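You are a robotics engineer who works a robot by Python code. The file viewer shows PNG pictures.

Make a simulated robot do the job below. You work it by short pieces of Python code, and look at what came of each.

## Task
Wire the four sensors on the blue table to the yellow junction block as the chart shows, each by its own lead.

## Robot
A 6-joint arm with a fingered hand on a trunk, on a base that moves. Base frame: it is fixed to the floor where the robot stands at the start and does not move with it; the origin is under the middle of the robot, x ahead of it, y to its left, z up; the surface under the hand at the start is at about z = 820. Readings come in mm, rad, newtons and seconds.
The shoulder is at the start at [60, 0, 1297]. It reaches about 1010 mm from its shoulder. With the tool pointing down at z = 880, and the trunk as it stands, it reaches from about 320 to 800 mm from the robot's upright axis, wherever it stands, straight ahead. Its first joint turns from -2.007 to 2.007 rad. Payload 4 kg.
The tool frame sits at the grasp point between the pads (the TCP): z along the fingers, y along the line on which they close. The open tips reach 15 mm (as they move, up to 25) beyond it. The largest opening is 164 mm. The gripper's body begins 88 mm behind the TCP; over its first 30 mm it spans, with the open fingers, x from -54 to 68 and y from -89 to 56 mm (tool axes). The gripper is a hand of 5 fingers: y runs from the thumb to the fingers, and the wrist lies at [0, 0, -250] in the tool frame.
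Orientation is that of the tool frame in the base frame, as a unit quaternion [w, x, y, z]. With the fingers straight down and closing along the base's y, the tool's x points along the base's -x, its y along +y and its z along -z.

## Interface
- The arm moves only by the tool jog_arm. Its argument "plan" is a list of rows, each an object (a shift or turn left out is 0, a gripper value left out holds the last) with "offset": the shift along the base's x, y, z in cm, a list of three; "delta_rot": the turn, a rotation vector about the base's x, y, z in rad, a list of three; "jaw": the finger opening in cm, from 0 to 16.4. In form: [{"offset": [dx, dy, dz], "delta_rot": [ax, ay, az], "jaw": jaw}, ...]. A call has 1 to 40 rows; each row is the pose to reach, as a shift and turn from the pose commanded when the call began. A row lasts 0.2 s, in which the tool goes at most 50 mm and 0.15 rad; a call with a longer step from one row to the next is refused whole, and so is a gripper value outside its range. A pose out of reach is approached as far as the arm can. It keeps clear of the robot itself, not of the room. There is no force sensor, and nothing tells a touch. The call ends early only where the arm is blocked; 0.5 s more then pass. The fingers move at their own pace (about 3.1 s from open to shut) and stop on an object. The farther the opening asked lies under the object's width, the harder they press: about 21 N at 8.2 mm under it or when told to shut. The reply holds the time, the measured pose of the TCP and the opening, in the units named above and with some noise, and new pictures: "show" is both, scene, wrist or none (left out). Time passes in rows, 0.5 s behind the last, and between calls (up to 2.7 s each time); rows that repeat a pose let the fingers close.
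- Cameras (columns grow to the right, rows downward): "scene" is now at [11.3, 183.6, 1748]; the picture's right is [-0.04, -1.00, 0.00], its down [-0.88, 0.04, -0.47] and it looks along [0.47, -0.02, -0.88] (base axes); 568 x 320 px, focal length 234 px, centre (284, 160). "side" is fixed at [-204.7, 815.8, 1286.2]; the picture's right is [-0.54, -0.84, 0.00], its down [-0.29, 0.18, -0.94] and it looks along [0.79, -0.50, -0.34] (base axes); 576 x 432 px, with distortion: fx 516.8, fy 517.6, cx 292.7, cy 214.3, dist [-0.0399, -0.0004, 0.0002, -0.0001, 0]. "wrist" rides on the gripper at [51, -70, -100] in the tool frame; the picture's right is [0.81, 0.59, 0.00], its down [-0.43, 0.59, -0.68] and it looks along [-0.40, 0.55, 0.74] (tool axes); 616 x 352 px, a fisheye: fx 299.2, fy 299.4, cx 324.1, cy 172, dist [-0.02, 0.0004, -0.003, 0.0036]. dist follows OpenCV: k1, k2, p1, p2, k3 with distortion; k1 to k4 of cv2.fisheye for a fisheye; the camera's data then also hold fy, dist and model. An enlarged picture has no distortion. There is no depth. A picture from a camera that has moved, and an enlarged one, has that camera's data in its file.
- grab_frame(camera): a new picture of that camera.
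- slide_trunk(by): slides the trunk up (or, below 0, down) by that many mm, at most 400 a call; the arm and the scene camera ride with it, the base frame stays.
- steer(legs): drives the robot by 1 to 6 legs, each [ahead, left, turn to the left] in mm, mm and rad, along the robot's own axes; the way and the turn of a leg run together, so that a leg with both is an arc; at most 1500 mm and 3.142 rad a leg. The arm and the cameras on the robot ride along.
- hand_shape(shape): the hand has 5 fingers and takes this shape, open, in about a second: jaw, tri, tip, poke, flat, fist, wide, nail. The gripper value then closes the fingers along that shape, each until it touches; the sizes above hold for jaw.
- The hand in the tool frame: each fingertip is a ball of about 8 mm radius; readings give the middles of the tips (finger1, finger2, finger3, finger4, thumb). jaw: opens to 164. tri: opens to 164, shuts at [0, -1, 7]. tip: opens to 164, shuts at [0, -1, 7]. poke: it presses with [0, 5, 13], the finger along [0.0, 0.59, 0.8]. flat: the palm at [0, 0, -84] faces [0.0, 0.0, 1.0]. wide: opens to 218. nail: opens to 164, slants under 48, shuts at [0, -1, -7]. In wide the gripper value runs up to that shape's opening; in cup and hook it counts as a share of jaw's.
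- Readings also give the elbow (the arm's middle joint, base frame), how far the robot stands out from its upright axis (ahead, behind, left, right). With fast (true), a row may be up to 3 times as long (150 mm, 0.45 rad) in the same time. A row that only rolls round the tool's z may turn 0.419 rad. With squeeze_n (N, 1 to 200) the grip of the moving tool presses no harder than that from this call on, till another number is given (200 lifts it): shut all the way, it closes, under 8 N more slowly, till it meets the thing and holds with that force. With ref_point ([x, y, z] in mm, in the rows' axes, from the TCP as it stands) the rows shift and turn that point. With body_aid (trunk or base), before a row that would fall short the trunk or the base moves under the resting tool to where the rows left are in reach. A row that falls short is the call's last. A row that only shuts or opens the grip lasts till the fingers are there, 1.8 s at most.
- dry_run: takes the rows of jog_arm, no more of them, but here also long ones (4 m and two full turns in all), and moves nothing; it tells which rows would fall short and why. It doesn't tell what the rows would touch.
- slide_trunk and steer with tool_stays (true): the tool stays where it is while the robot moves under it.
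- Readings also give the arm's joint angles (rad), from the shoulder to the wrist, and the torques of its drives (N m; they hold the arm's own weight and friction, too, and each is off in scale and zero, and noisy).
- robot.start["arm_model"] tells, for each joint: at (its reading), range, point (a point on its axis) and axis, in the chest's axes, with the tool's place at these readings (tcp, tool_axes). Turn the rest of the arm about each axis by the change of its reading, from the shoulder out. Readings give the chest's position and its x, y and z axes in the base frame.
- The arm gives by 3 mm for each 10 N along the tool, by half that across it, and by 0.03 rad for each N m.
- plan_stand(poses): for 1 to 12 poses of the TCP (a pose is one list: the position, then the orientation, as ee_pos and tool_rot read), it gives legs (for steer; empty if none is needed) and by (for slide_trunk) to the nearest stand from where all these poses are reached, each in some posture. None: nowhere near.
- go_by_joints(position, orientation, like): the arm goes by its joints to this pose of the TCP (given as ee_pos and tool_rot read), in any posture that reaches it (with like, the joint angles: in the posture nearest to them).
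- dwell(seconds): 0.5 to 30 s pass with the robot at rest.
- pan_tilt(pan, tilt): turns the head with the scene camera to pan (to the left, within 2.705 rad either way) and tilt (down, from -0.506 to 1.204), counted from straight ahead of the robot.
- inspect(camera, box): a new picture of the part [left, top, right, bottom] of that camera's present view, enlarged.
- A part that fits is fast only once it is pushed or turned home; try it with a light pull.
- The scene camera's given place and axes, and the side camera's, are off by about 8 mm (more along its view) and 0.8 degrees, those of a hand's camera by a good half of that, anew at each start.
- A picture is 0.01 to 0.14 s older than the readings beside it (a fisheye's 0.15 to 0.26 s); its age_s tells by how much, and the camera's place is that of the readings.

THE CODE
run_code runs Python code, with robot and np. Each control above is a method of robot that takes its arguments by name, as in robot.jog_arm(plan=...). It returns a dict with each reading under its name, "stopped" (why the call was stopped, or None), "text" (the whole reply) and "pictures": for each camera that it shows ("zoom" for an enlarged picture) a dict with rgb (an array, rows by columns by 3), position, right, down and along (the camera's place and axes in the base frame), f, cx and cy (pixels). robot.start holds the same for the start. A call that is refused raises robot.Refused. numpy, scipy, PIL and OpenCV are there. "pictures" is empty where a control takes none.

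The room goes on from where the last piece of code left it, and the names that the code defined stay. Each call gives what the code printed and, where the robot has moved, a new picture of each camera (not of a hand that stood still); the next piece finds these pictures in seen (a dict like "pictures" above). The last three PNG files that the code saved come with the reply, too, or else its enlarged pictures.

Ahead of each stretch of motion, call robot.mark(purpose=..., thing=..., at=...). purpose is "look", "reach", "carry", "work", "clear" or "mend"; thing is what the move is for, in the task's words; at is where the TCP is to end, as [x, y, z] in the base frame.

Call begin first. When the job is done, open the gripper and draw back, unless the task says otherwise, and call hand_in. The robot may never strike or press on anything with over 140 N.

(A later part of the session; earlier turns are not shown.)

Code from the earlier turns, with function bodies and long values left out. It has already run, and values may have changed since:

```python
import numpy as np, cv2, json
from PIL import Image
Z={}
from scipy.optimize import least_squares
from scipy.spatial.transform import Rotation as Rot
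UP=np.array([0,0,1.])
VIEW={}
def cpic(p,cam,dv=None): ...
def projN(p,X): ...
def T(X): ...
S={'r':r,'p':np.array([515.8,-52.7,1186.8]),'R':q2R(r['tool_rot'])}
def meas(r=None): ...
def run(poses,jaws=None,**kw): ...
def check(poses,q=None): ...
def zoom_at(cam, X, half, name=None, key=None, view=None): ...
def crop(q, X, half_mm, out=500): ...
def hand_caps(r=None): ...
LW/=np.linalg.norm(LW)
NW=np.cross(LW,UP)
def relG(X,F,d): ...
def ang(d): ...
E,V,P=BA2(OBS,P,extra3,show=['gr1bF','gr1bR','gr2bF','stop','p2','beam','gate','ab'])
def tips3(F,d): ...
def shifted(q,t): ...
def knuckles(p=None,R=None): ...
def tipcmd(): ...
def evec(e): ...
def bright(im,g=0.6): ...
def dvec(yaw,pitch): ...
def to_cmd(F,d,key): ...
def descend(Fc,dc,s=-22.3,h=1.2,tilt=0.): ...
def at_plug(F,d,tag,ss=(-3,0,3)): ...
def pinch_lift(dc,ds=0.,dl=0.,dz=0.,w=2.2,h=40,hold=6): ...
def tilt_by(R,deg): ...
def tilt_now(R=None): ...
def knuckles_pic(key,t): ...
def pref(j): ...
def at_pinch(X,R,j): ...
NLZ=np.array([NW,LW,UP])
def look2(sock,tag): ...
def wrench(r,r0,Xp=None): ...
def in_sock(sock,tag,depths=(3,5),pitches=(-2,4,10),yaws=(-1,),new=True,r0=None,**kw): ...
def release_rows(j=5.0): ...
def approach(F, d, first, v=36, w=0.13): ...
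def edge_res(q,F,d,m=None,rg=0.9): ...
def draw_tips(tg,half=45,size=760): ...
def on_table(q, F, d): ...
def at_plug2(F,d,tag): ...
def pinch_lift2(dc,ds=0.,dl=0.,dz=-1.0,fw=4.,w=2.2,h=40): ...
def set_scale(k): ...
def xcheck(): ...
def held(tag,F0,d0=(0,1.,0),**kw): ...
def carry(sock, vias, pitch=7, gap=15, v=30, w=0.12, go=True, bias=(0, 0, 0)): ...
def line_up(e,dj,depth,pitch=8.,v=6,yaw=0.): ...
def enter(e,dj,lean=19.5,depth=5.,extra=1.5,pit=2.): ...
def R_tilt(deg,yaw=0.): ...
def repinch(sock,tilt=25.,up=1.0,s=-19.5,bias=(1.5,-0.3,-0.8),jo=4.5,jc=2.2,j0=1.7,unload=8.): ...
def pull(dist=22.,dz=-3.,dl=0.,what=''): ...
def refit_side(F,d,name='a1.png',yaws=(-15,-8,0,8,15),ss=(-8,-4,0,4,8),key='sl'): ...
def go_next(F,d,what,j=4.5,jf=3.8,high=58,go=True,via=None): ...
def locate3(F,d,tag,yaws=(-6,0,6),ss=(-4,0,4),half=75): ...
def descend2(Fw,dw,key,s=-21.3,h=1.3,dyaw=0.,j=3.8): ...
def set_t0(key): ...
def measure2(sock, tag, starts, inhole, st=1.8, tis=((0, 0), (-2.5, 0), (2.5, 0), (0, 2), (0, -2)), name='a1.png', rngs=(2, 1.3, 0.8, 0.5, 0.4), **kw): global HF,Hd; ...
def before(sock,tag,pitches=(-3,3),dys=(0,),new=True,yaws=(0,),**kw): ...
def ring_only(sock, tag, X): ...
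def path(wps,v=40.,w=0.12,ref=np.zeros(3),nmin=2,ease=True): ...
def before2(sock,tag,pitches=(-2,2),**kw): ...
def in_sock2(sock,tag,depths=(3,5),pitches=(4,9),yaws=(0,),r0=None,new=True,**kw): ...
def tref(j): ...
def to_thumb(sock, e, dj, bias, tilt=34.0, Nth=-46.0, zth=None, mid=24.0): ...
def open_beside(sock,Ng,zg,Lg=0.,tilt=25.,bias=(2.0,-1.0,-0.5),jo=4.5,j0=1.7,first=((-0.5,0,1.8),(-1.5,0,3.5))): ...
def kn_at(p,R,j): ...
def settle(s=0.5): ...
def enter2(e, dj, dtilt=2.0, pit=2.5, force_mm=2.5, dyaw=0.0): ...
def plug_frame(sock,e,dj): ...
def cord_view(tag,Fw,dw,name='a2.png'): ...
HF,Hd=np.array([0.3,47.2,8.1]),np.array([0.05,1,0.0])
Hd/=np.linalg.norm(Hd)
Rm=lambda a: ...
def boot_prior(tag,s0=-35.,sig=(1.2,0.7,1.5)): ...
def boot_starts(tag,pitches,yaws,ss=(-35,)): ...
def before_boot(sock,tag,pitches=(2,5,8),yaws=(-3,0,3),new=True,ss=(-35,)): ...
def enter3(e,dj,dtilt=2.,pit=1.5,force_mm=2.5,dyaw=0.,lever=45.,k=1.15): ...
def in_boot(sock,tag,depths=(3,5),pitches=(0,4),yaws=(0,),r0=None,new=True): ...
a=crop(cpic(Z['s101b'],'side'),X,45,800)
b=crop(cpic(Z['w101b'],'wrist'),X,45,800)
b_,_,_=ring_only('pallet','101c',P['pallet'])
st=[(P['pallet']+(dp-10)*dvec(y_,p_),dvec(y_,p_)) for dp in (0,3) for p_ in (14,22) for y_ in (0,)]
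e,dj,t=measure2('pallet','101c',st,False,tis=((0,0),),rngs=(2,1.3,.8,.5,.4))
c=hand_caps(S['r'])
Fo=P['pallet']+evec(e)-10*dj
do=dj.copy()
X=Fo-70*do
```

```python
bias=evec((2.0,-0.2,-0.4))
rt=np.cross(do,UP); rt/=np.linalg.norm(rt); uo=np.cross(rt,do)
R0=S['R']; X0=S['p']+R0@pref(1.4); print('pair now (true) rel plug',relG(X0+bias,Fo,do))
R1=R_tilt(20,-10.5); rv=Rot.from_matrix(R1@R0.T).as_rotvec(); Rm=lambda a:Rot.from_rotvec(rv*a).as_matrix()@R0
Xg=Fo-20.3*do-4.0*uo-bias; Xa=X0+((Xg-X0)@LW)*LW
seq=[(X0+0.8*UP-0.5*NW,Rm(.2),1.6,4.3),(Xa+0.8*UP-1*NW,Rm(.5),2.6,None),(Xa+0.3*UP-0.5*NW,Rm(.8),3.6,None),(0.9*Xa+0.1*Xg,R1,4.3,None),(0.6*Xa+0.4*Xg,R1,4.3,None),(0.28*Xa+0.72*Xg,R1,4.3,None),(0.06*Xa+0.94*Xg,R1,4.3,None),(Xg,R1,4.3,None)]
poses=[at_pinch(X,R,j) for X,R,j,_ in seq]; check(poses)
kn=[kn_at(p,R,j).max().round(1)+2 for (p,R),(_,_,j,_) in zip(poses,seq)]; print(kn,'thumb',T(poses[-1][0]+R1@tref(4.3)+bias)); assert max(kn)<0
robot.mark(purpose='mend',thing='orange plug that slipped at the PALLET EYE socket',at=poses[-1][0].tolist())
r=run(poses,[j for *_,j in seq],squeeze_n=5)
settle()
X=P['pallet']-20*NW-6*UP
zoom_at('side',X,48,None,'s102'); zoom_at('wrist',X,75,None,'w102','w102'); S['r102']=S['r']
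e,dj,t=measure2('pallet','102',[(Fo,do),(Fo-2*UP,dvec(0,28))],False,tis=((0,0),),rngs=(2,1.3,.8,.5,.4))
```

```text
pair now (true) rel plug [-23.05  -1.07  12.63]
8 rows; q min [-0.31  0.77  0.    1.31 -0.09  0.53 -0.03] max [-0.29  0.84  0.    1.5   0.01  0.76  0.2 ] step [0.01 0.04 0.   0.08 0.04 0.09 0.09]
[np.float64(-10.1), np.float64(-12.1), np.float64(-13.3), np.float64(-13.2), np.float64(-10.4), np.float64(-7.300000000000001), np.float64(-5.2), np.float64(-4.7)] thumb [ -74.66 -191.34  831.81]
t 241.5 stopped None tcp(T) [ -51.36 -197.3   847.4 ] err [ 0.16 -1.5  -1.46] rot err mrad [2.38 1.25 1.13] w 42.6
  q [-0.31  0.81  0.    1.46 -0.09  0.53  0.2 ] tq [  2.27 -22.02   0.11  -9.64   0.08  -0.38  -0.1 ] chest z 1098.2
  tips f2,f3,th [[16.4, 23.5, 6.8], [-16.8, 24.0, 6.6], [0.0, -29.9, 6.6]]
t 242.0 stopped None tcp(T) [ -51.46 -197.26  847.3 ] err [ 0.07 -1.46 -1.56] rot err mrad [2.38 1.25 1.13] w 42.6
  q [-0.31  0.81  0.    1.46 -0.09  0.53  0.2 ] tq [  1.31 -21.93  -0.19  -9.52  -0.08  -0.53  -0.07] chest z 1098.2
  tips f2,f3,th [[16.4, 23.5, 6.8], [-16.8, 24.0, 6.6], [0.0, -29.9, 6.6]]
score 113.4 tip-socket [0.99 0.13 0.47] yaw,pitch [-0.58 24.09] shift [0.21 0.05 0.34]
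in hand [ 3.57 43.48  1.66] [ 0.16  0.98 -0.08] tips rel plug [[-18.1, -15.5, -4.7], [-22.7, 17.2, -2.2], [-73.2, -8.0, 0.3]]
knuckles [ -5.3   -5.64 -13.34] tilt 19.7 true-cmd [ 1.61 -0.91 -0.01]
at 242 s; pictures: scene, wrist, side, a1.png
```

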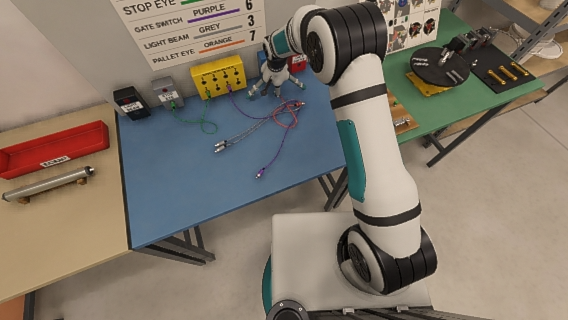

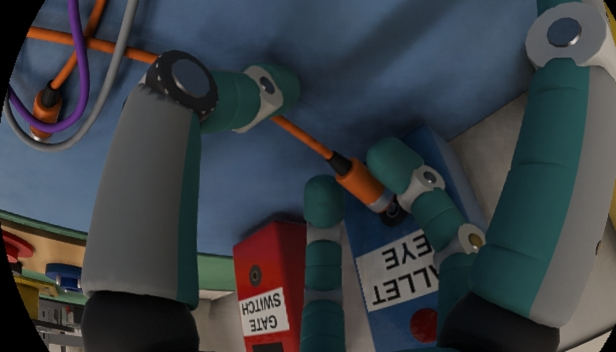

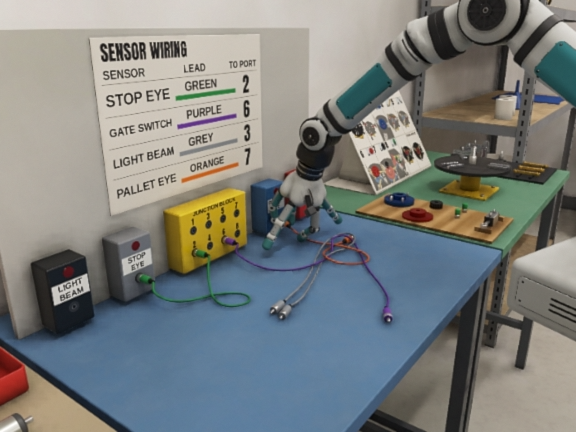

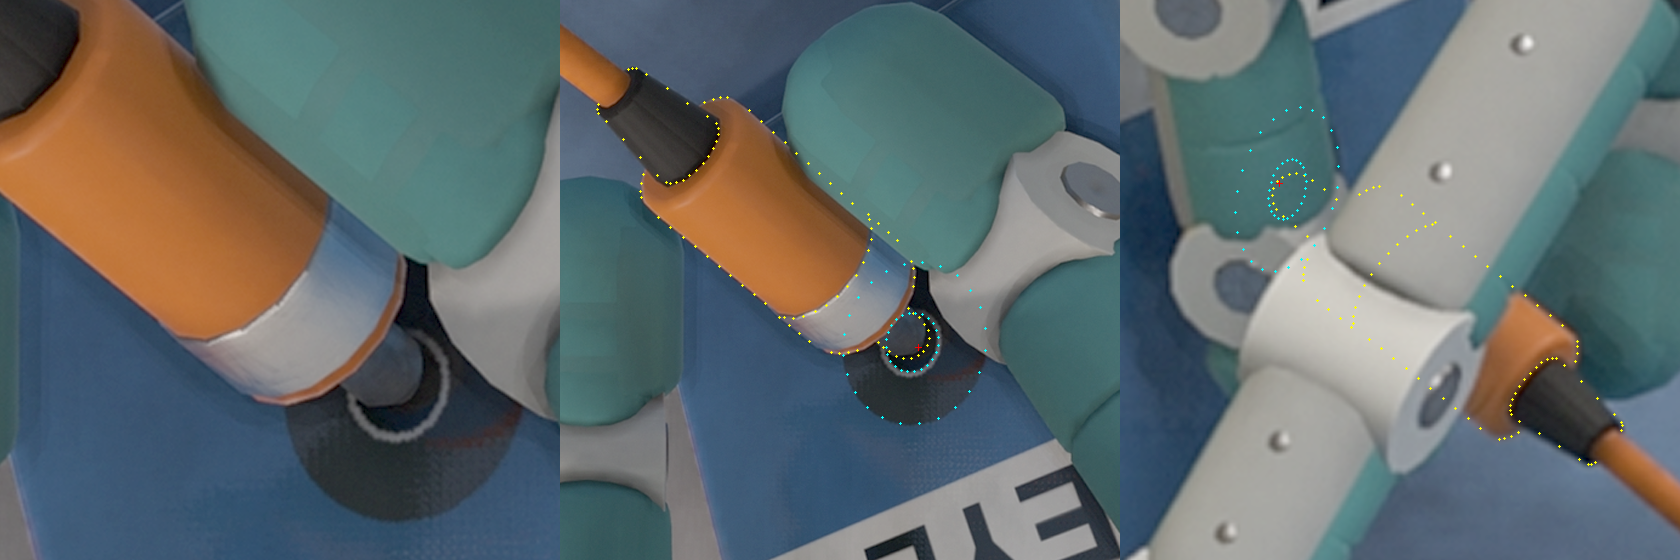

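```python
p1=S['p']+0.7*LW
r=run([(p1,S['R']),(p1,S['R']),(p1,S['R'])],[2.2,None,None],squeeze_n=5)
settle()
X=P['pallet']-20*NW-6*UP
zoom_at('side',X,48,None,'s103'); zoom_at('wrist',X,75,None,'w103','w103'); S['r103']=S['r']
Fo=P['pallet']+evec(e)-10*dj; do=dj.copy()
e,dj,t=measure2('pallet','103',[(Fo,do),(Fo+1.5*UP-1*NW,dvec(-4,21))],False,tis=((0,0),),rngs=(2,1.3,.8,.5,.4))
```

```text
t 244.1 stopped None tcp(T) [ -50.36 -195.22  848.1 ] err [ 1.17 -0.12 -0.76] rot err mrad [2.38 1.25 1.13] w 22.0
  q [-0.31  0.81  0.    1.46 -0.09  0.53  0.2 ] tq [  1.86 -21.82   0.16  -9.57  -0.09  -0.5   -0.08] chest z 1098.2
  tips f2,f3,th [[14.3, 16.2, 7.4], [-12.5, 15.5, 6.7], [-0.2, -18.6, 5.8]]
t 244.7 stopped None tcp(T) [ -50.36 -195.22  848.1 ] err [ 1.17 -0.12 -0.76] rot err mrad [2.38 1.25 1.13] w 22.5
  q [-0.31  0.81  0.    1.46 -0.09  0.53  0.2 ] tq [  1.35 -21.48   0.44  -9.63  -0.05  -0.47  -0.03] chest z 1098.2
  tips f2,f3,th [[12.8, 17.4, 8.9], [-12.6, 15.3, 6.7], [-0.2, -18.6, 5.8]]
score 64.8 tip-socket [-5.22  7.74  6.42] yaw,pitch [11.92 36.08] shift [ 0.31 -0.92 -0.19]
score 53.0 tip-socket [-6.11  9.1   7.56] yaw,pitch [14.89 31.18] shift [-0.69 -0.39  0.15]
in hand [ 7.74 38.77 -5.09] [ 0.31  0.9  -0.3 ] tips rel plug [[-21.9, -10.5, -9.3], [-31.0, 11.9, -1.0], [-57.5, -11.8, 5.1]]
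knuckles [-10.66 -11.58 -18.06] tilt 19.7 true-cmd [ 2.48 -1.08 -0.6 ]
at 245 s; pictures: scene, wrist, side, a1.png
```

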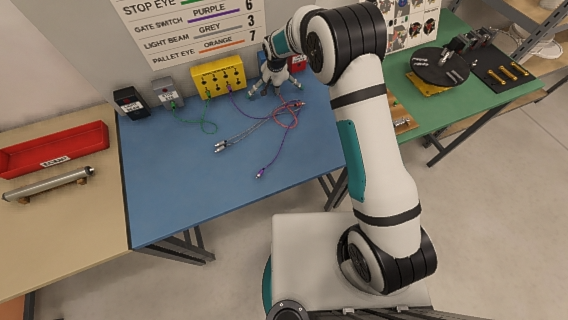

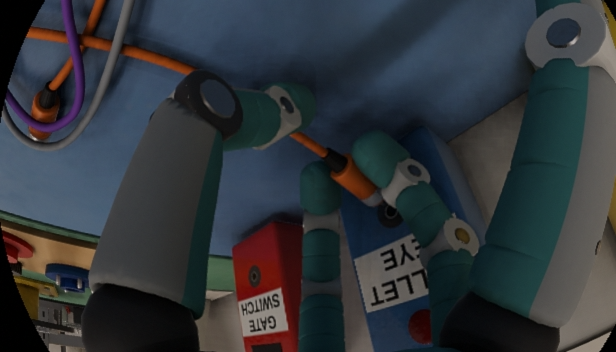

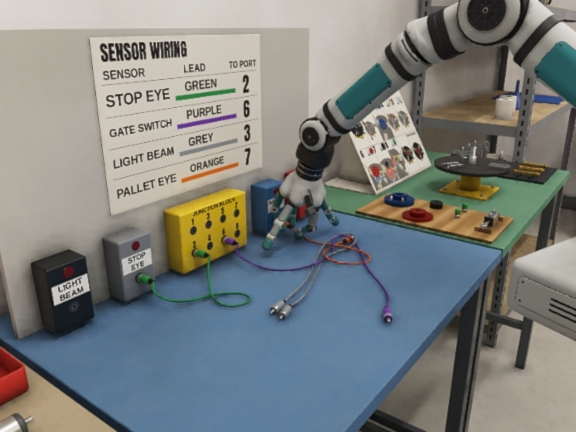

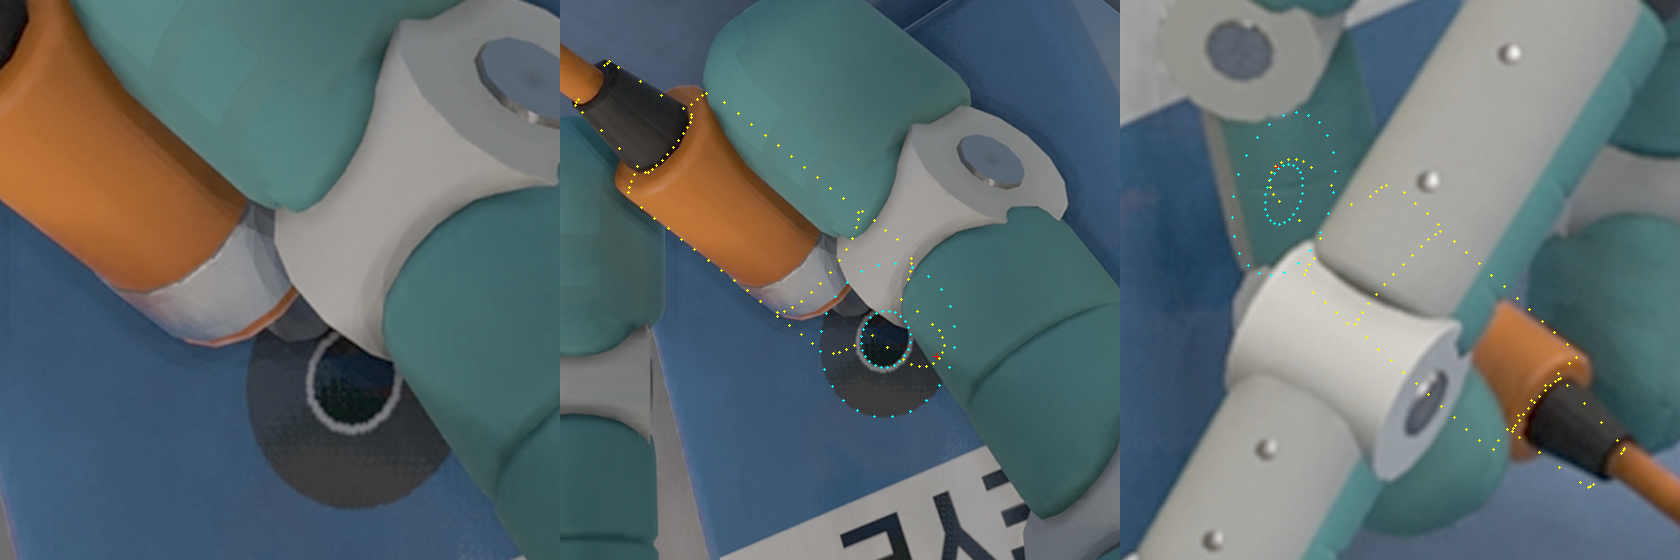

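```python
st=[]
for p_ in (8,14,20):
    for y_ in (-8,-2):
        d_=dvec(y_,p_); tail=P['pallet']+evec((-37,0.5,-14)); st.append((tail+28*d_,d_))
e,dj,t=measure2('pallet','103',st,False,tis=((0,0),),rngs=(2,1.3,.8,.5,.4),sk=())
print(S['r']['fingertips'])
zoom_at('side',X,48,'a2.png','tmp'); zoom_at('wrist',X,60,'a3.png','tmp')
```

```text
score 65.6 tip-socket [-2.49 -0.49 -7.96] yaw,pitch [-3.94  7.05] shift [-1.81  0.27  0.53]
score 62.3 tip-socket [-1.95 -4.24 -6.86] yaw,pitch [-7.39  9.02] shift [ 1.03 -1.34 -0.42]
score 60.8 tip-socket [-1.14 -0.13 -6.92] yaw,pitch [-0.79  9.63] shift [ 0.94 -1.28 -0.4 ]
in hand [ 1.31 39.05  6.13] [0.11 0.97 0.22] tips rel plug [[-19.1, -13.6, -7.7], [-24.5, 11.3, -5.7], [-56.1, -4.6, -12.5]]
knuckles [-12.78 -13.7  -20.18] tilt 19.7 true-cmd [0.36 0.11 0.12]
[[112.2, -37.1, -10.3], [12.8, 17.4, 8.9], [-12.6, 15.3, 6.7], [-107.1, -35.3, -6.0], [-0.2, -18.6, 5.8]]
at 245 s; pictures: a1.png, a2.png, a3.png
```

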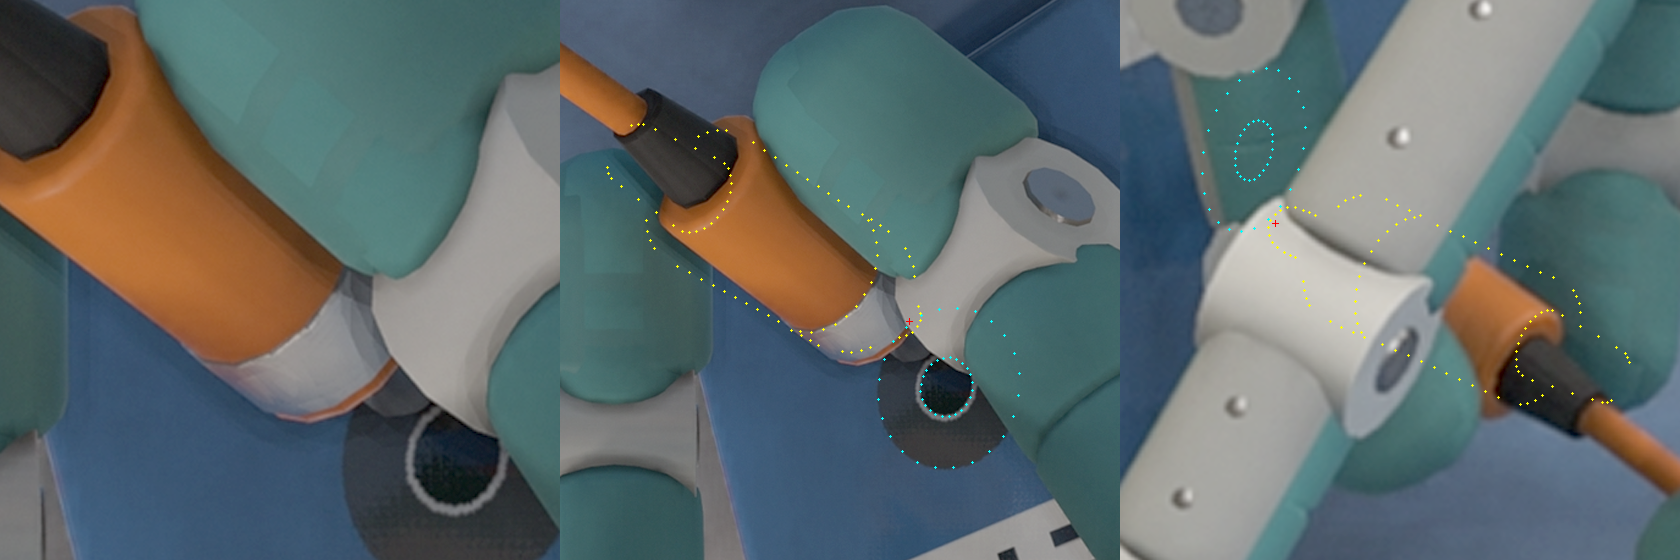

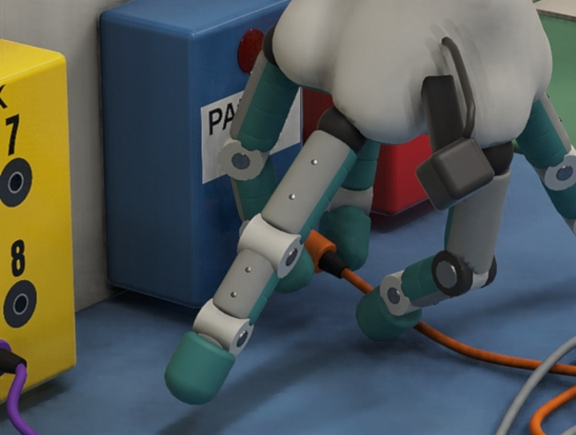

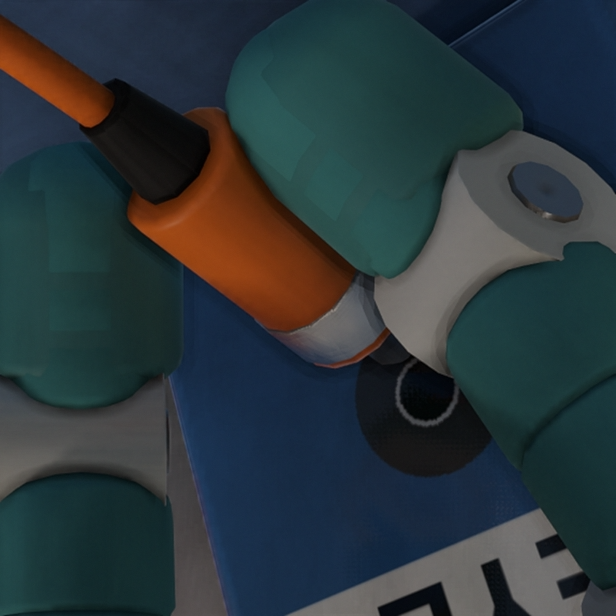

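```python
zs=zoom_at('side',X,48,None,'s103'); zw=zoom_at('wrist',X,60,None,'w103','w103')
qs_,qw=cpic(Z['s103'],'side'),cpic(Z['w103'],'wrist')
def manual(qw,qs_,pts,F0,d0,tw):
    # pts: (picture, s, u, v)
    def res(x):
        F=x[:3]; d=dvec(x[3],x[4]); o=[]
        for k,s_,u,v in pts:
            q=shifted(qw,tw) if k=='w' else qs_; sc=np.linalg.norm(F-q['position'])/q['f']
            o+=list((projN(q,F+s_*d)-[u,v])*sc)
        return o
    s=least_squares(res,np.r_[F0,ang(d0)]); return s.x[:3],dvec(*s.x[3:]),s.fun
set_t0('w103')
F1,d1,fun=manual(qw,qs_,[('w',-38,101,103),('w',-28,170,163),('w',10,405,347),('s',-38,341,272),('s',-28,325,259)],Fo,do,S['t0'])
print(NLZ@(F1+10*d1-P['pallet']),ang(d1),np.round(fun,1))
e,dj,t=measure2('pallet','103',[(F1,d1)],False,tis=((0,0),),rngs=(1.2,.8,.6,.5,.4))
```

```text
[-1.11  0.23 -4.89] [-3.46 17.19] [-0.1  0.1  0.3 -0.  -0.1  0.1  0.6  0.1 -0.4  0.2]
score 97.0 tip-socket [-1.01 -0.47 -4.33] yaw,pitch [-3.42 17.92] shift [-0.41 -0.5   0.15]
in hand [ 2.06 40.12  4.22] [0.12 0.99 0.03] tips rel plug [[-21.2, -13.1, -5.9], [-26.3, 11.8, -2.8], [-58.5, -4.4, -3.7]]
knuckles [-11.38 -12.3  -18.78] tilt 19.7 true-cmd [ 1.76 -0.66 -0.26]
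at 245 s; pictures: a1.png
```

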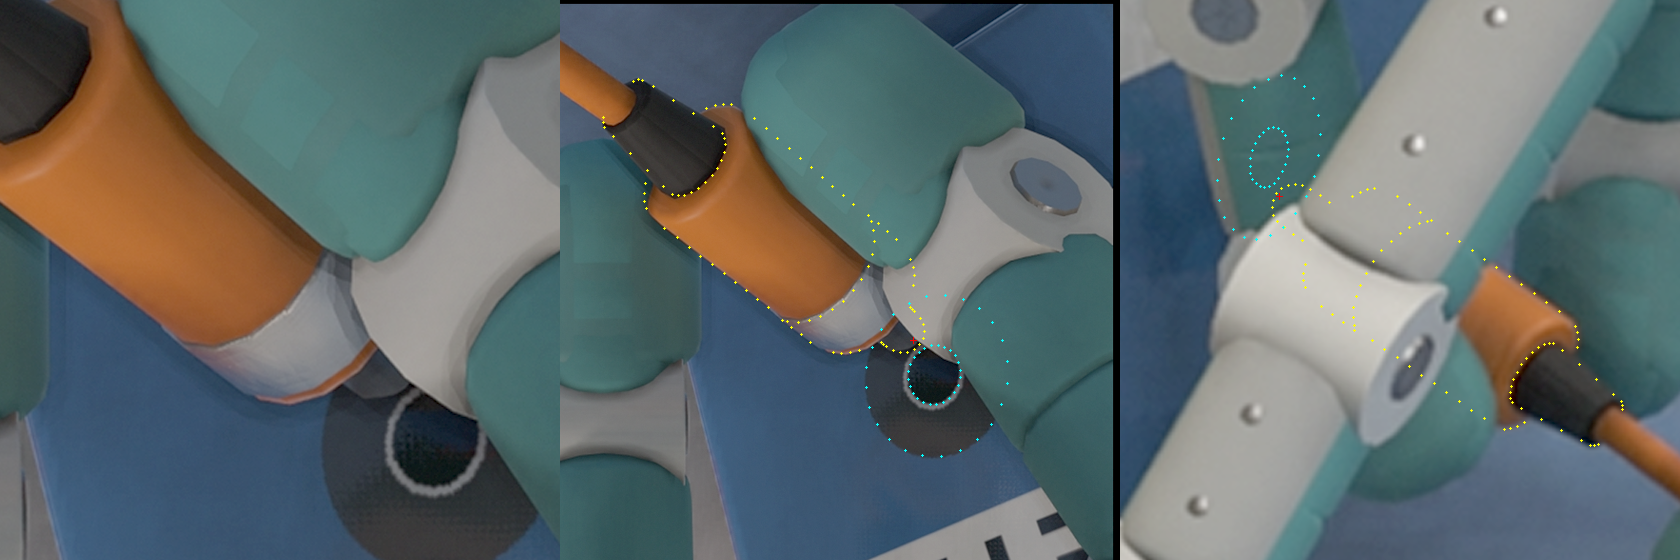

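```python
ref=HF+10*Hd; Xc=tipcmd(); y_,p_=ang(dj); R0=S['R']
R1=Rot.from_rotvec(UP*np.radians(-1.5-y_)).as_matrix()@tilt_by(R0,8-p_); rv=Rot.from_matrix(R1@R0.T).as_rotvec(); Rm=lambda a:Rot.from_rotvec(rv*a).as_matrix()@R0
Xs=Xc-evec(e)   # the socket in the command frame
seq=[(Xc-1.2*NW+0.3*UP,Rm(.08)),(Xs+evec((-3,-0.2,-2.5)),Rm(.38)),(Xs+evec((-3,0,-0.8)),Rm(.72)),(Xs+evec((-2.3,0,0)),Rm(.94)),(Xs+evec((-2,0,0.2)),R1)]
poses=[(X_-R_@ref,R_) for X_,R_ in seq]; check(poses); print([knuckles(*q_).max().round(1) for q_ in poses])
robot.mark(purpose='carry',thing='orange lead to the PALLET EYE socket',at=poses[-1][0].tolist())
r=run(poses); settle(); S['free']=S['r']
def look_m(sock,tag,inhole=False,starts=None,r0=None,**kw):
    p,R=meas(); F0=p+R@HF+evec((1.2,-0.3,-0.2)); d0=R@Hd; X=F0-12*d0
    zoom_at('side',X,48,None,'s'+tag); zoom_at('wrist',X,62,None,'w'+tag,'w'+tag); S['r'+tag]=S['r']
    b_,_,_=ring_only(sock,tag,P[sock]); print('ring',np.round(b_,2))
    if starts is None:
        y_,p_=ang(d0); starts=[(F0-24*d0+24*dvec(y_,p_+a),dvec(y_,p_+a)) for a in (0,-4,4)]
    out=measure2(sock,tag,starts,inhole,tis=((b_[2],b_[1]),(0,0)),rngs=(1.6,1,.7,.5,.4),**kw)
    if r0 is not None: print('force',wrench(S['r'],r0)[0])
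    return out
e,dj,t=look_m('pallet','104')
```

```text
5 rows; q min [-0.32  0.81  0.    1.27 -0.09  0.55  0.14] max [-0.31  0.88  0.    1.45 -0.07  0.82  0.2 ] step [0.   0.02 0.   0.07 0.01 0.1  0.02]
[np.float64(-14.0), np.float64(-13.1), np.float64(-11.1), np.float64(-9.1), np.float64(-8.4)]
t 246.2 stopped None tcp(T) [ -53.88 -195.48  862.1 ] err [0.29 0.82 0.19] rot err mrad [ 0.1  -4.51 -5.86] w 22.5
  q [-0.31  0.87  0.    1.28 -0.07  0.81  0.14] tq [  1.83 -23.44  -0.36  -9.56  -0.07  -0.35  -0.08] chest z 1098.2
  tips f2,f3,th [[13.6, 15.7, 6.6], [-12.4, 15.4, 7.9], [-0.2, -18.6, 5.8]]
t 246.7 stopped None tcp(T) [ -53.92 -195.57  862.  ] err [0.25 0.73 0.09] rot err mrad [ 0.1  -4.51 -5.86] w 22.7
  q [-0.31  0.87  0.    1.28 -0.07  0.81  0.14] tq [  0.9  -23.08  -0.29  -9.39  -0.09  -0.3   -0.02] chest z 1098.2
  tips f2,f3,th [[13.6, 15.7, 6.6], [-12.4, 15.4, 7.9], [-0.2, -18.6, 5.8]]
ring [824.02  -1.15  -0.4 ]
score 99.6 tip-socket [-3.79  0.21 -0.1 ] yaw,pitch [-1.58  8.08] shift [-0.28 -1.04 -0.65]
in hand [ 2.16 39.18  3.75] [0.12 0.99 0.03] tips rel plug [[-21.8, -14.0, -4.4], [-25.2, 11.9, -4.4], [-57.5, -4.4, -4.3]]
knuckles [ -5.99 -13.82 -25.07] tilt 9.9 true-cmd [ 1.   -0.38 -1.03]
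at 247 s; pictures: scene, wrist, side, a1.png
```

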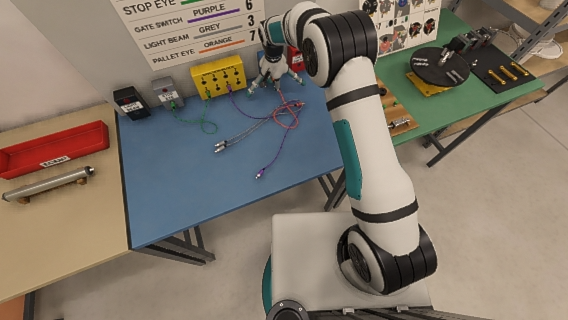

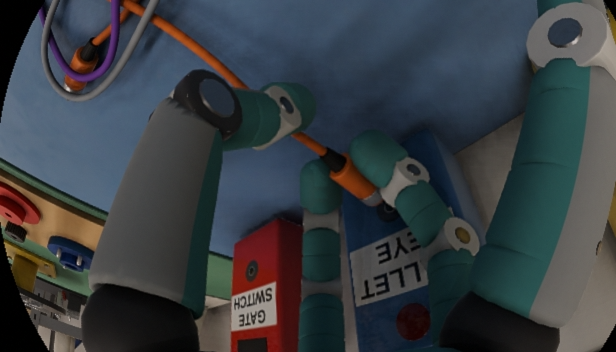

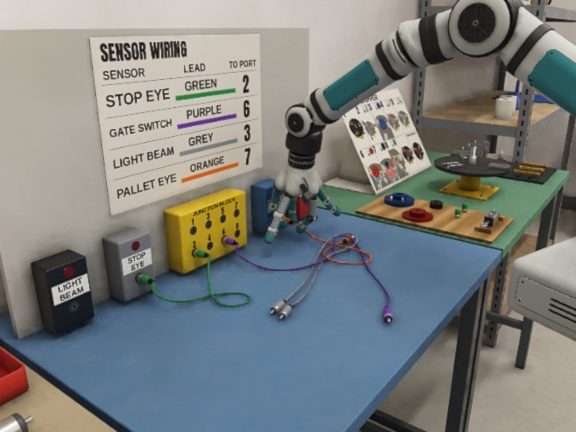

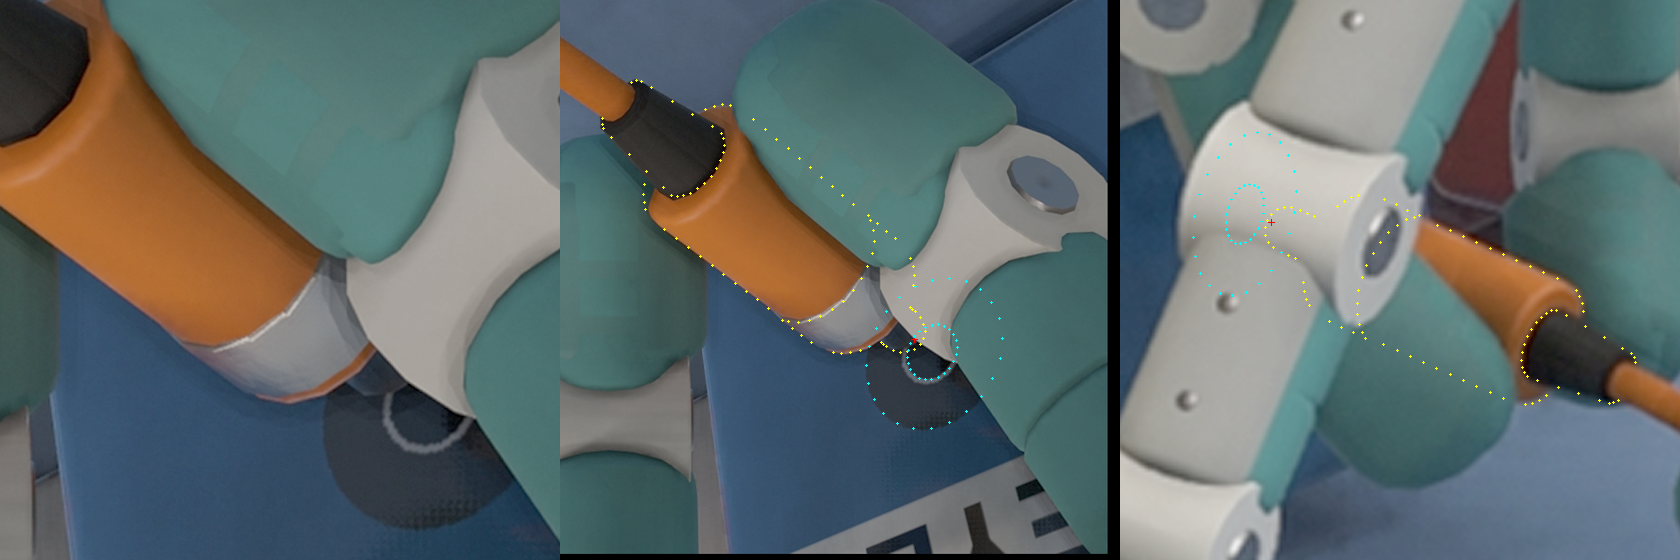

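```python
def lean_seq(seq,Cp=None):
    # seq: (dN,dL,dZ,dtilt,dyaw) of the pinch point, from the present command
    Cp=HF-23.5*Hd if Cp is None else Cp; X0=S['p']+S['R']@Cp; poses=[]
    for n,l,z_,a,y in seq:
        R=Rot.from_rotvec(UP*np.radians(y)).as_matrix()@tilt_by(S['R'],a); poses.append((X0+evec((n,l,z_))-R@Cp,R))
    check(poses); k0=knuckles(S['p'],S['R']).max(); print('knuckle change',[(knuckles(*q_).max()-k0).round(1) for q_ in poses]); return poses
# yaw +2.5 deg about the pinch moves the tip 1.5 mm left: shift the pinch right by as much
poses=lean_seq([(1.8,-1.0,0.1,0.3,1.5),(3.6,-1.65,0.1,0.5,2.5),(5.4,-1.65,0.2,0.7,2.5),(6.3,-1.6,1.2,1.6,2.5),(7.1,-1.5,2.8,3.0,2.5),(7.7,-1.3,4.3,4.4,2.5),(8.1,-1.2,5.0,5.1,2.5)])
robot.mark(purpose='work',thing='orange lead into the PALLET EYE socket',at=poses[-1][0].tolist())
r=run(poses); settle()
st=[(P['pallet']+(dp-10)*dvec(0,p_),dvec(0,p_)) for dp in (3,5) for p_ in (3,8)]
e,dj,t=look_m('pallet','105',True,st,r0=S['free'],slat=0.2)
```

```text
7 rows; q min [-0.31  0.84  0.    1.26 -0.06  0.7   0.08] max [-0.31  0.88  0.    1.34 -0.05  0.82  0.1 ] step [0.   0.01 0.   0.03 0.01 0.04 0.02]
knuckle change [np.float64(0.8), np.float64(1.9), np.float64(3.5), np.float64(3.7), np.float64(3.4), np.float64(2.8), np.float64(2.7)]
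t 248.6 stopped None tcp(T) [ -46.98 -198.43  865.2 ] err [-0.85 -0.23 -0.3 ] rot err mrad [ 1.66  4.94 -1.27] w 22.1
  q [-0.3   0.83  0.    1.35 -0.04  0.7   0.07] tq [  1.26 -24.88  -0.35 -11.55   0.    -1.45  -0.08] chest z 1098.2
  tips f2,f3,th [[11.8, 14.2, 6.7], [-12.4, 15.4, 7.9], [-0.2, -18.6, 5.8]]
t 249.1 stopped None tcp(T) [ -46.98 -198.43  865.4 ] err [-0.85 -0.23 -0.1 ] rot err mrad [ 1.66  4.94 -1.27] w 22.6
  q [-0.3   0.83  0.    1.35 -0.04  0.7   0.07] tq [  1.51 -24.53   0.23 -12.17   0.02  -1.51   0.  ] chest z 1097.9
  tips f2,f3,th [[11.8, 14.2, 6.7], [-12.4, 15.4, 7.9], [-0.2, -18.6, 5.8]]
ring [546.21   0.05   0.2 ]
score 50.3 tip-socket [ 8.6  -3.24 -2.52] yaw,pitch [0.65 2.  ] shift [-0.41 -0.04  0.24]
score 48.0 tip-socket [ 4.56 -1.02  0.03] yaw,pitch [0.63 2.74] shift [-3.35  1.49  1.84]
score 40.7 tip-socket [ 2.1  -0.1   4.01] yaw,pitch [-1.94  9.34] shift [-0.93  0.18  0.53]
in hand [-0.97 42.2  13.64] [0.12 0.97 0.22] tips rel plug [[-27.1, -16.1, 0.2], [-28.6, 8.1, -0.2], [-60.5, -7.8, -6.1]]
knuckles [ -5.15 -10.19 -19.48] tilt 15.1 true-cmd [ 0.42 -0.33 -0.46]
force [ 4.76 -0.6   0.94]
at 249 s; pictures: scene, wrist, side, a1.png
```

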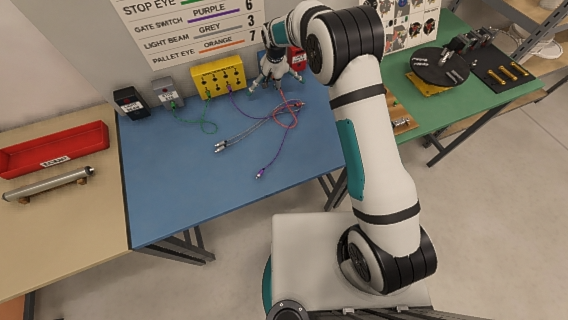

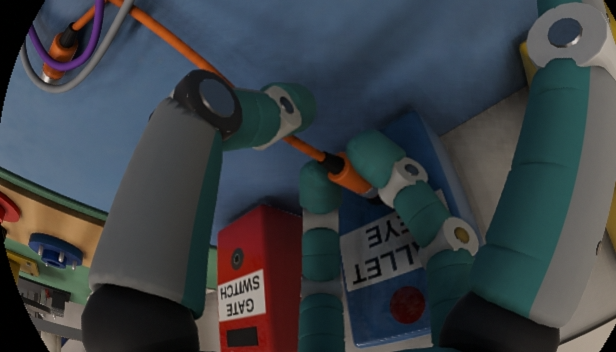

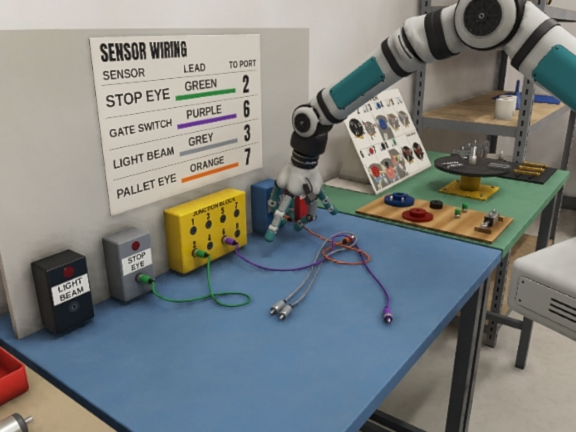

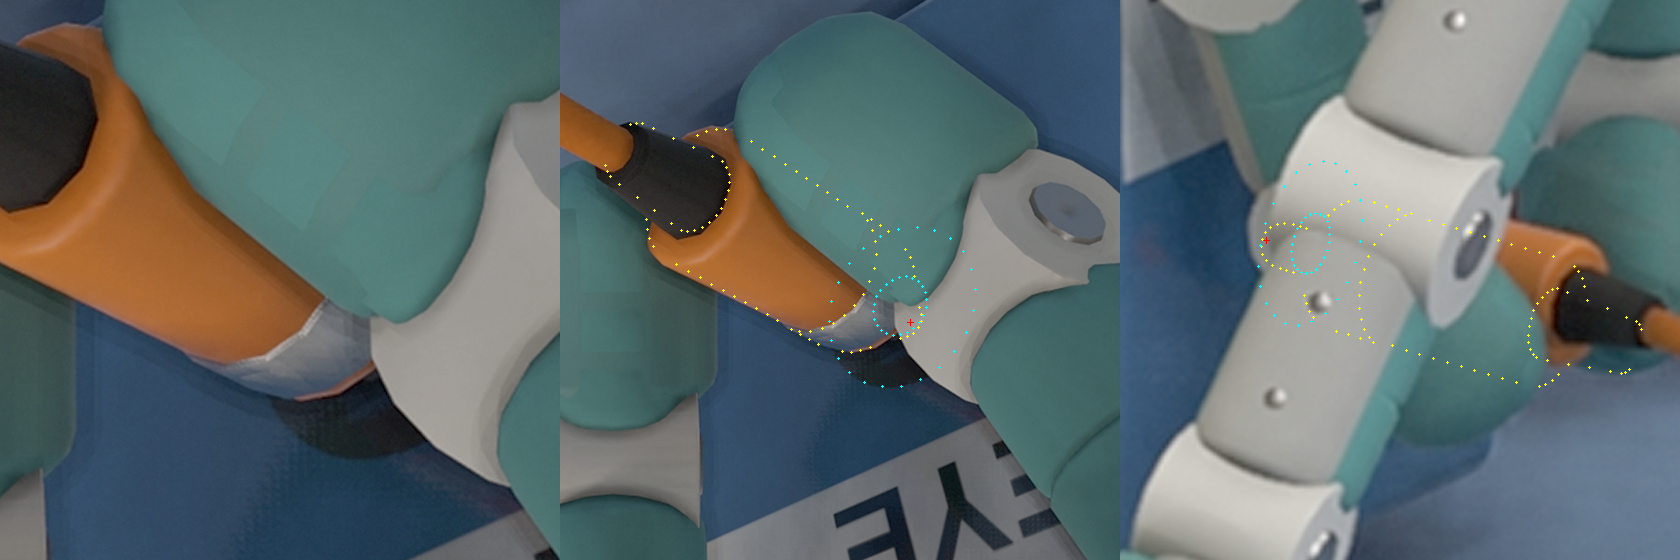

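```python
st=[(P['pallet']+(dp-10)*dvec(y_,p_),dvec(y_,p_)) for dp in (3,5) for p_ in (-6,-2) for y_ in (1,5)]
e,dj,t=measure2('pallet','105',st,True,tis=((0,0),),rngs=(1.2,.8,.6,.5,.4),slat=0.2)
print(S['r']['fingertips'])
```

```text
score 85.8 tip-socket [ 3.03 -0.28  0.08] yaw,pitch [ 0.15 -0.84] shift [-0.63  0.14  0.41]
score 62.9 tip-socket [ 4.42 -1.04 -0.71] yaw,pitch [-0.78 -2.05] shift [ 1.73 -1.01 -0.76]
score 50.7 tip-socket [ 6.5   0.04 -1.15] yaw,pitch [7.38 0.74] shift [-0.32  0.09  0.45]
in hand [ 1.25 37.53  9.33] [0.11 0.96 0.27] tips rel plug [[-21.9, -13.0, -4.0], [-23.1, 11.3, -4.5], [-54.8, -4.4, -11.9]]
knuckles [ -5.37 -10.41 -19.7 ] tilt 15.1 true-cmd [ 0.2  -0.15 -0.28]
[[112.2, -37.1, -10.3], [11.8, 14.2, 6.7], [-12.4, 15.4, 7.9], [-109.9, -34.9, -7.6], [-0.2, -18.6, 5.8]]
at 249 s; pictures: a1.png
```

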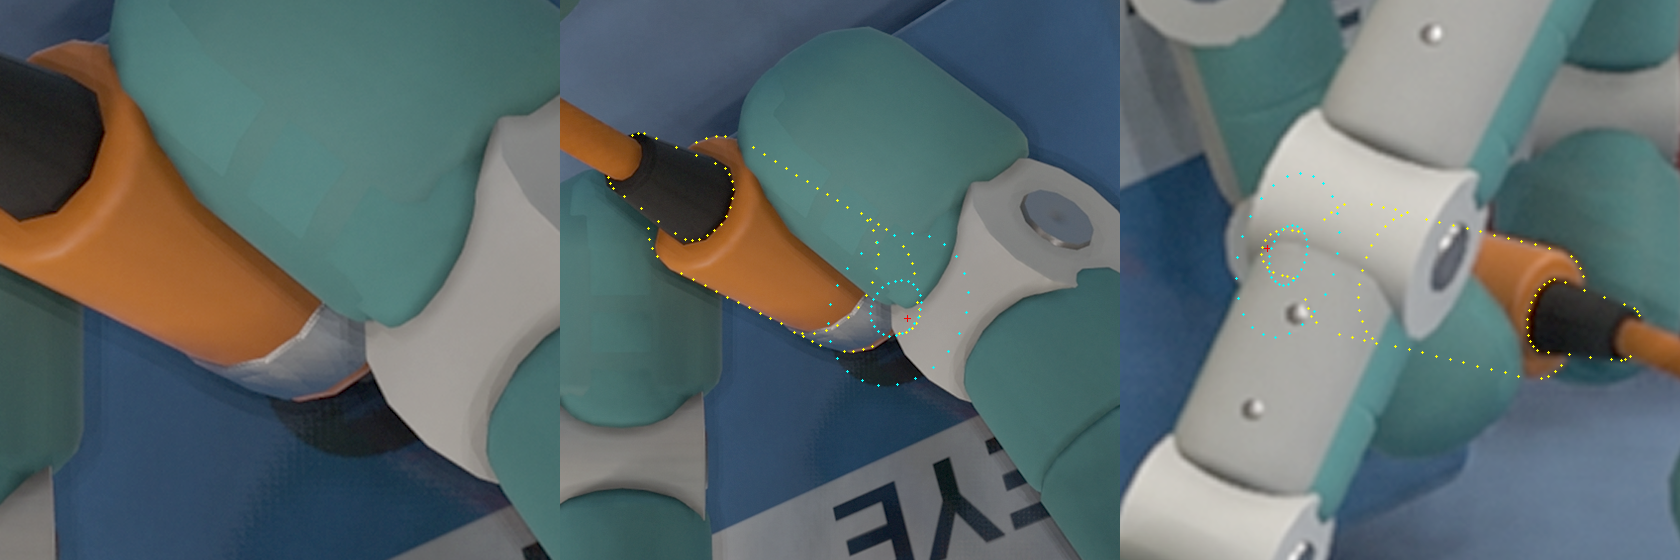

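```python
Cp=HF-22.5*Hd
poses=lean_seq([(0.1,0,0,2,0),(0.3,0,0,5,0),(0.5,0,0,8,0),(0.8,0,0,9,0),(1.8,0,0,9,0),(2.8,0,0,9,0),(4.5,0,0.1,9,0),(6,0,0.2,9,0)],Cp)
r=run(poses,[None]*4+[1.8]+[None]*3,squeeze_n=12); settle()
st=[(P['pallet']+(dp-10)*dvec(y_,p_),dvec(y_,p_)) for dp in (4,7) for p_ in (-4,0,4) for y_ in (0,)]
e,dj,t=look_m('pallet','106',True,st,r0=S['free'],slat=0.2)
```

```text
8 rows; q min [-0.31  0.77  0.    1.38 -0.05  0.44  0.08] max [-0.3   0.82  0.    1.5  -0.05  0.64  0.09] step [0.   0.02 0.   0.06 0.   0.09 0.  ]
knuckle change [np.float64(-1.5), np.float64(-3.8), np.float64(-6.1), np.float64(-6.4), np.float64(-5.4), np.float64(-4.4), np.float64(-2.7), np.float64(-1.2)]
t 251.7 stopped None tcp(T) [ -39.25 -198.37  862.5 ] err [ 0.5  -0.18 -0.7 ] rot err mrad [-2.99  4.82 -1.93] w 18.0
  q [-0.3   0.78  0.    1.48 -0.05  0.46  0.09] tq [  1.5  -22.03   0.13 -10.37  -0.02  -1.14  -0.04] chest z 1097.9
  tips f2,f3,th [[11.6, 13.0, 6.7], [-11.9, 13.5, 6.9], [-0.2, -18.5, 6.6]]
t 252.2 stopped None tcp(T) [ -39.79 -198.38  862.4 ] err [-0.04 -0.19 -0.8 ] rot err mrad [-4.54  6.02 -2.19] w 18.4
  q [-0.3   0.78  0.    1.48 -0.05  0.46  0.09] tq [  1.49 -23.25   0.03 -10.98   0.02  -1.31  -0.01] chest z 1097.9
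  tips f2,f3,th [[12.6, 14.9, 6.7], [-11.7, 15.2, 8.3], [0.3, -16.7, 6.5]]
ring [506.67  -2.2    3.95]
score 91.4 tip-socket [ 3.7  -0.28 -0.12] yaw,pitch [-0.95 -7.01] shift [ 0.33 -0.55  0.6 ]
score 66.3 tip-socket [ 6.65 -1.34 -0.93] yaw,pitch [-0.56 -6.44] shift [ 2.85 -1.67 -0.34]
score 39.2 tip-socket [ 8.57 -2.09 -0.52] yaw,pitch [ 1.04 -0.67] shift [-5.09  1.95  2.66]
in hand [ 0.96 30.87  9.52] [0.09 0.85 0.51] tips rel plug [[-14.0, -13.0, -5.7], [-15.2, 11.3, -7.1], [-42.3, -3.4, -21.8]]
knuckles [ -5.16  -4.97 -11.39] tilt 24.1 true-cmd [ 1.16 -0.34 -0.18]
force [ 5.1  -0.8  -1.57]
at 252 s; pictures: scene, wrist, side, a1.png
```

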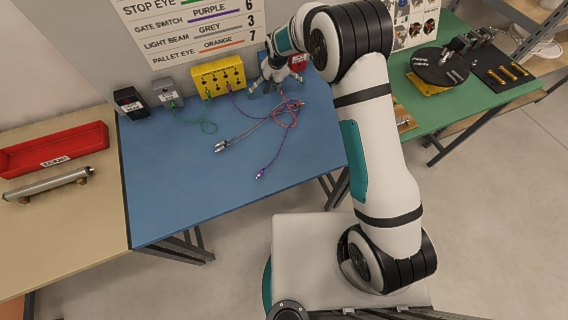

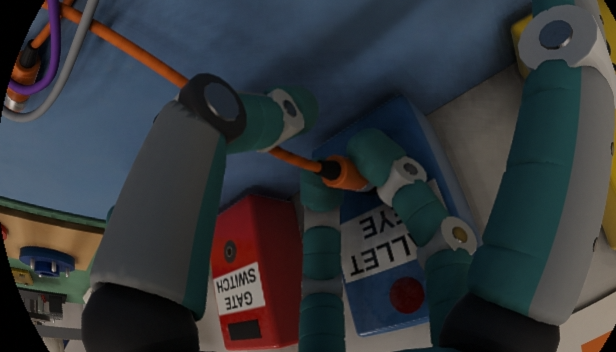

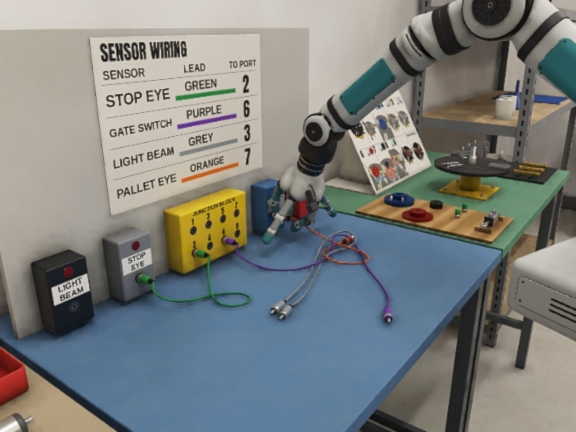

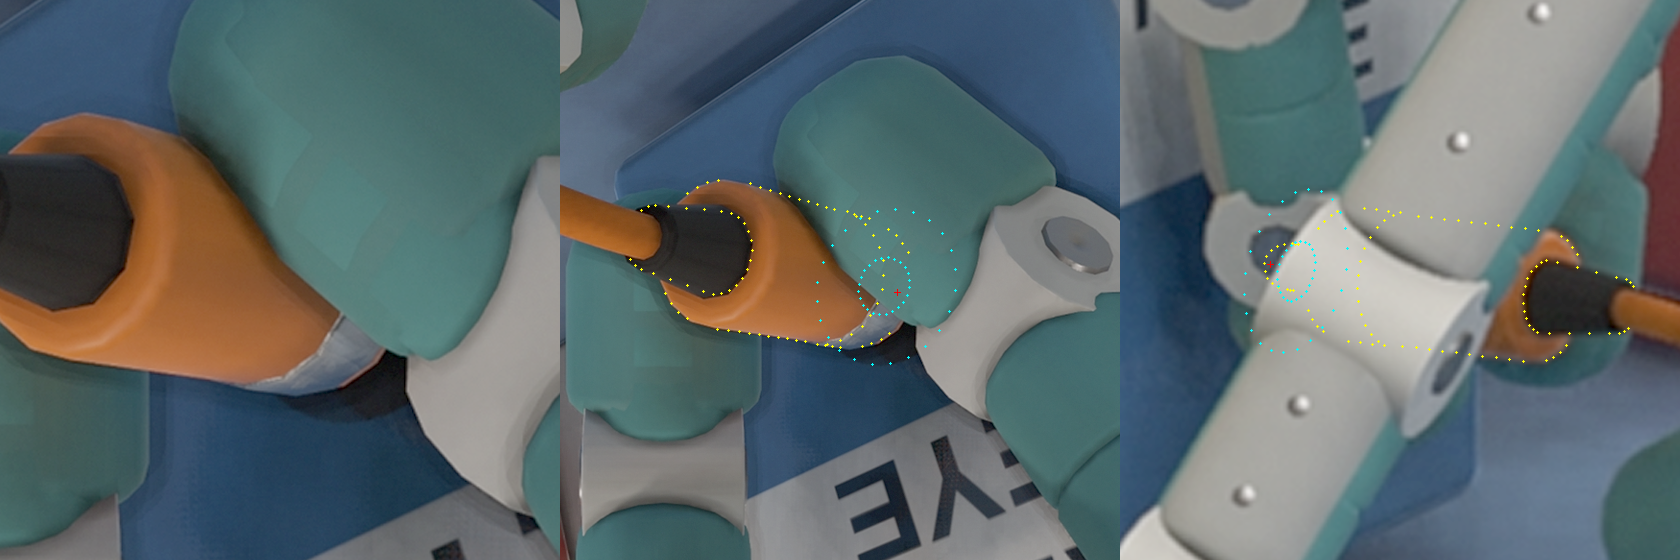

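```python
Cp=HF+8*Hd
poses=lean_seq([(-0.5,0,0,1.5,0),(-0.8,0,0,4.2,0),(-0.9,0,0,6.5,0),(-0.3,0,0,7,0),(1.0,0,0,7,0),(2.0,0,0,7,0),(2.5,0,0,7,0)],Cp)
r=run(poses,[None]*3+[0.9]+[None]*3,squeeze_n=15); settle()
st=[(P['pallet']+(dp-10)*dvec(y_,p_),dvec(y_,p_)) for dp in (4,6) for p_ in (-8,-4,0) for y_ in (0,)]
e,dj,t=look_m('pallet','107',True,st,r0=S['free'],slat=0.2)
```

```text
7 rows; q min [-0.3   0.76  0.    1.51 -0.05  0.25  0.09] max [-0.3   0.78  0.    1.59 -0.05  0.41  0.09] step [0.   0.01 0.   0.04 0.   0.08 0.  ]
knuckle change [np.float64(-0.9), np.float64(-1.9), np.float64(-2.6), np.float64(-2.2), np.float64(-0.9), np.float64(0.1), np.float64(0.6)]
t 254.1 stopped None tcp(T) [ -36.03 -199.17  858.2 ] err [ 0.56 -0.98 -0.16] rot err mrad [-4.77  5.37  1.32] w 11.9
  q [-0.3   0.76  0.    1.58 -0.05  0.26  0.09] tq [  1.95 -22.04   0.15 -10.17  -0.11  -1.22  -0.01] chest z 1097.9
  tips f2,f3,th [[8.1, 5.2, 4.0], [-7.7, 5.7, 3.8], [-0.2, -4.8, 1.1]]
t 254.7 stopped None tcp(T) [ -36.06 -199.27  858.3 ] err [ 0.52 -1.07 -0.06] rot err mrad [-4.77  5.37  1.32] w 10.2
  q [-0.3   0.76  0.    1.58 -0.05  0.26  0.09] tq [  1.25 -22.6   -0.15 -10.15  -0.07  -1.28  -0.05] chest z 1097.9
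  tips f2,f3,th [[8.1, 5.2, 4.0], [-7.7, 5.7, 3.8], [-0.3, -5.8, 2.5]]
ring [423.01  -3.85  -2.65]
score 38.2 tip-socket [ 3.35  0.1  -0.6 ] yaw,pitch [ 1.01 -9.51] shift [ 1.4  -1.23 -0.75]
score 19.5 tip-socket [-3.6   0.34 -3.83] yaw,pitch [ -5.14 -10.64] shift [-1.66 -2.92 -5.24]
score 18.0 tip-socket [-1.98  0.19  0.14] yaw,pitch [-3.55 -4.79] shift [-0.57 -1.86 -2.51]
in hand [ 2.84 27.59  5.46] [0.12 0.76 0.64] tips rel plug [[-17.2, -7.8, -13.2], [-18.9, 8.0, -13.1], [-27.5, -0.7, -19.3]]
knuckles [-11.61 -10.79 -16.6 ] tilt 31.1 true-cmd [ 3.05 -2.76 -1.02]
force [ 6.33 -0.83 -3.52]
at 255 s; pictures: scene, wrist, side, a1.png
```

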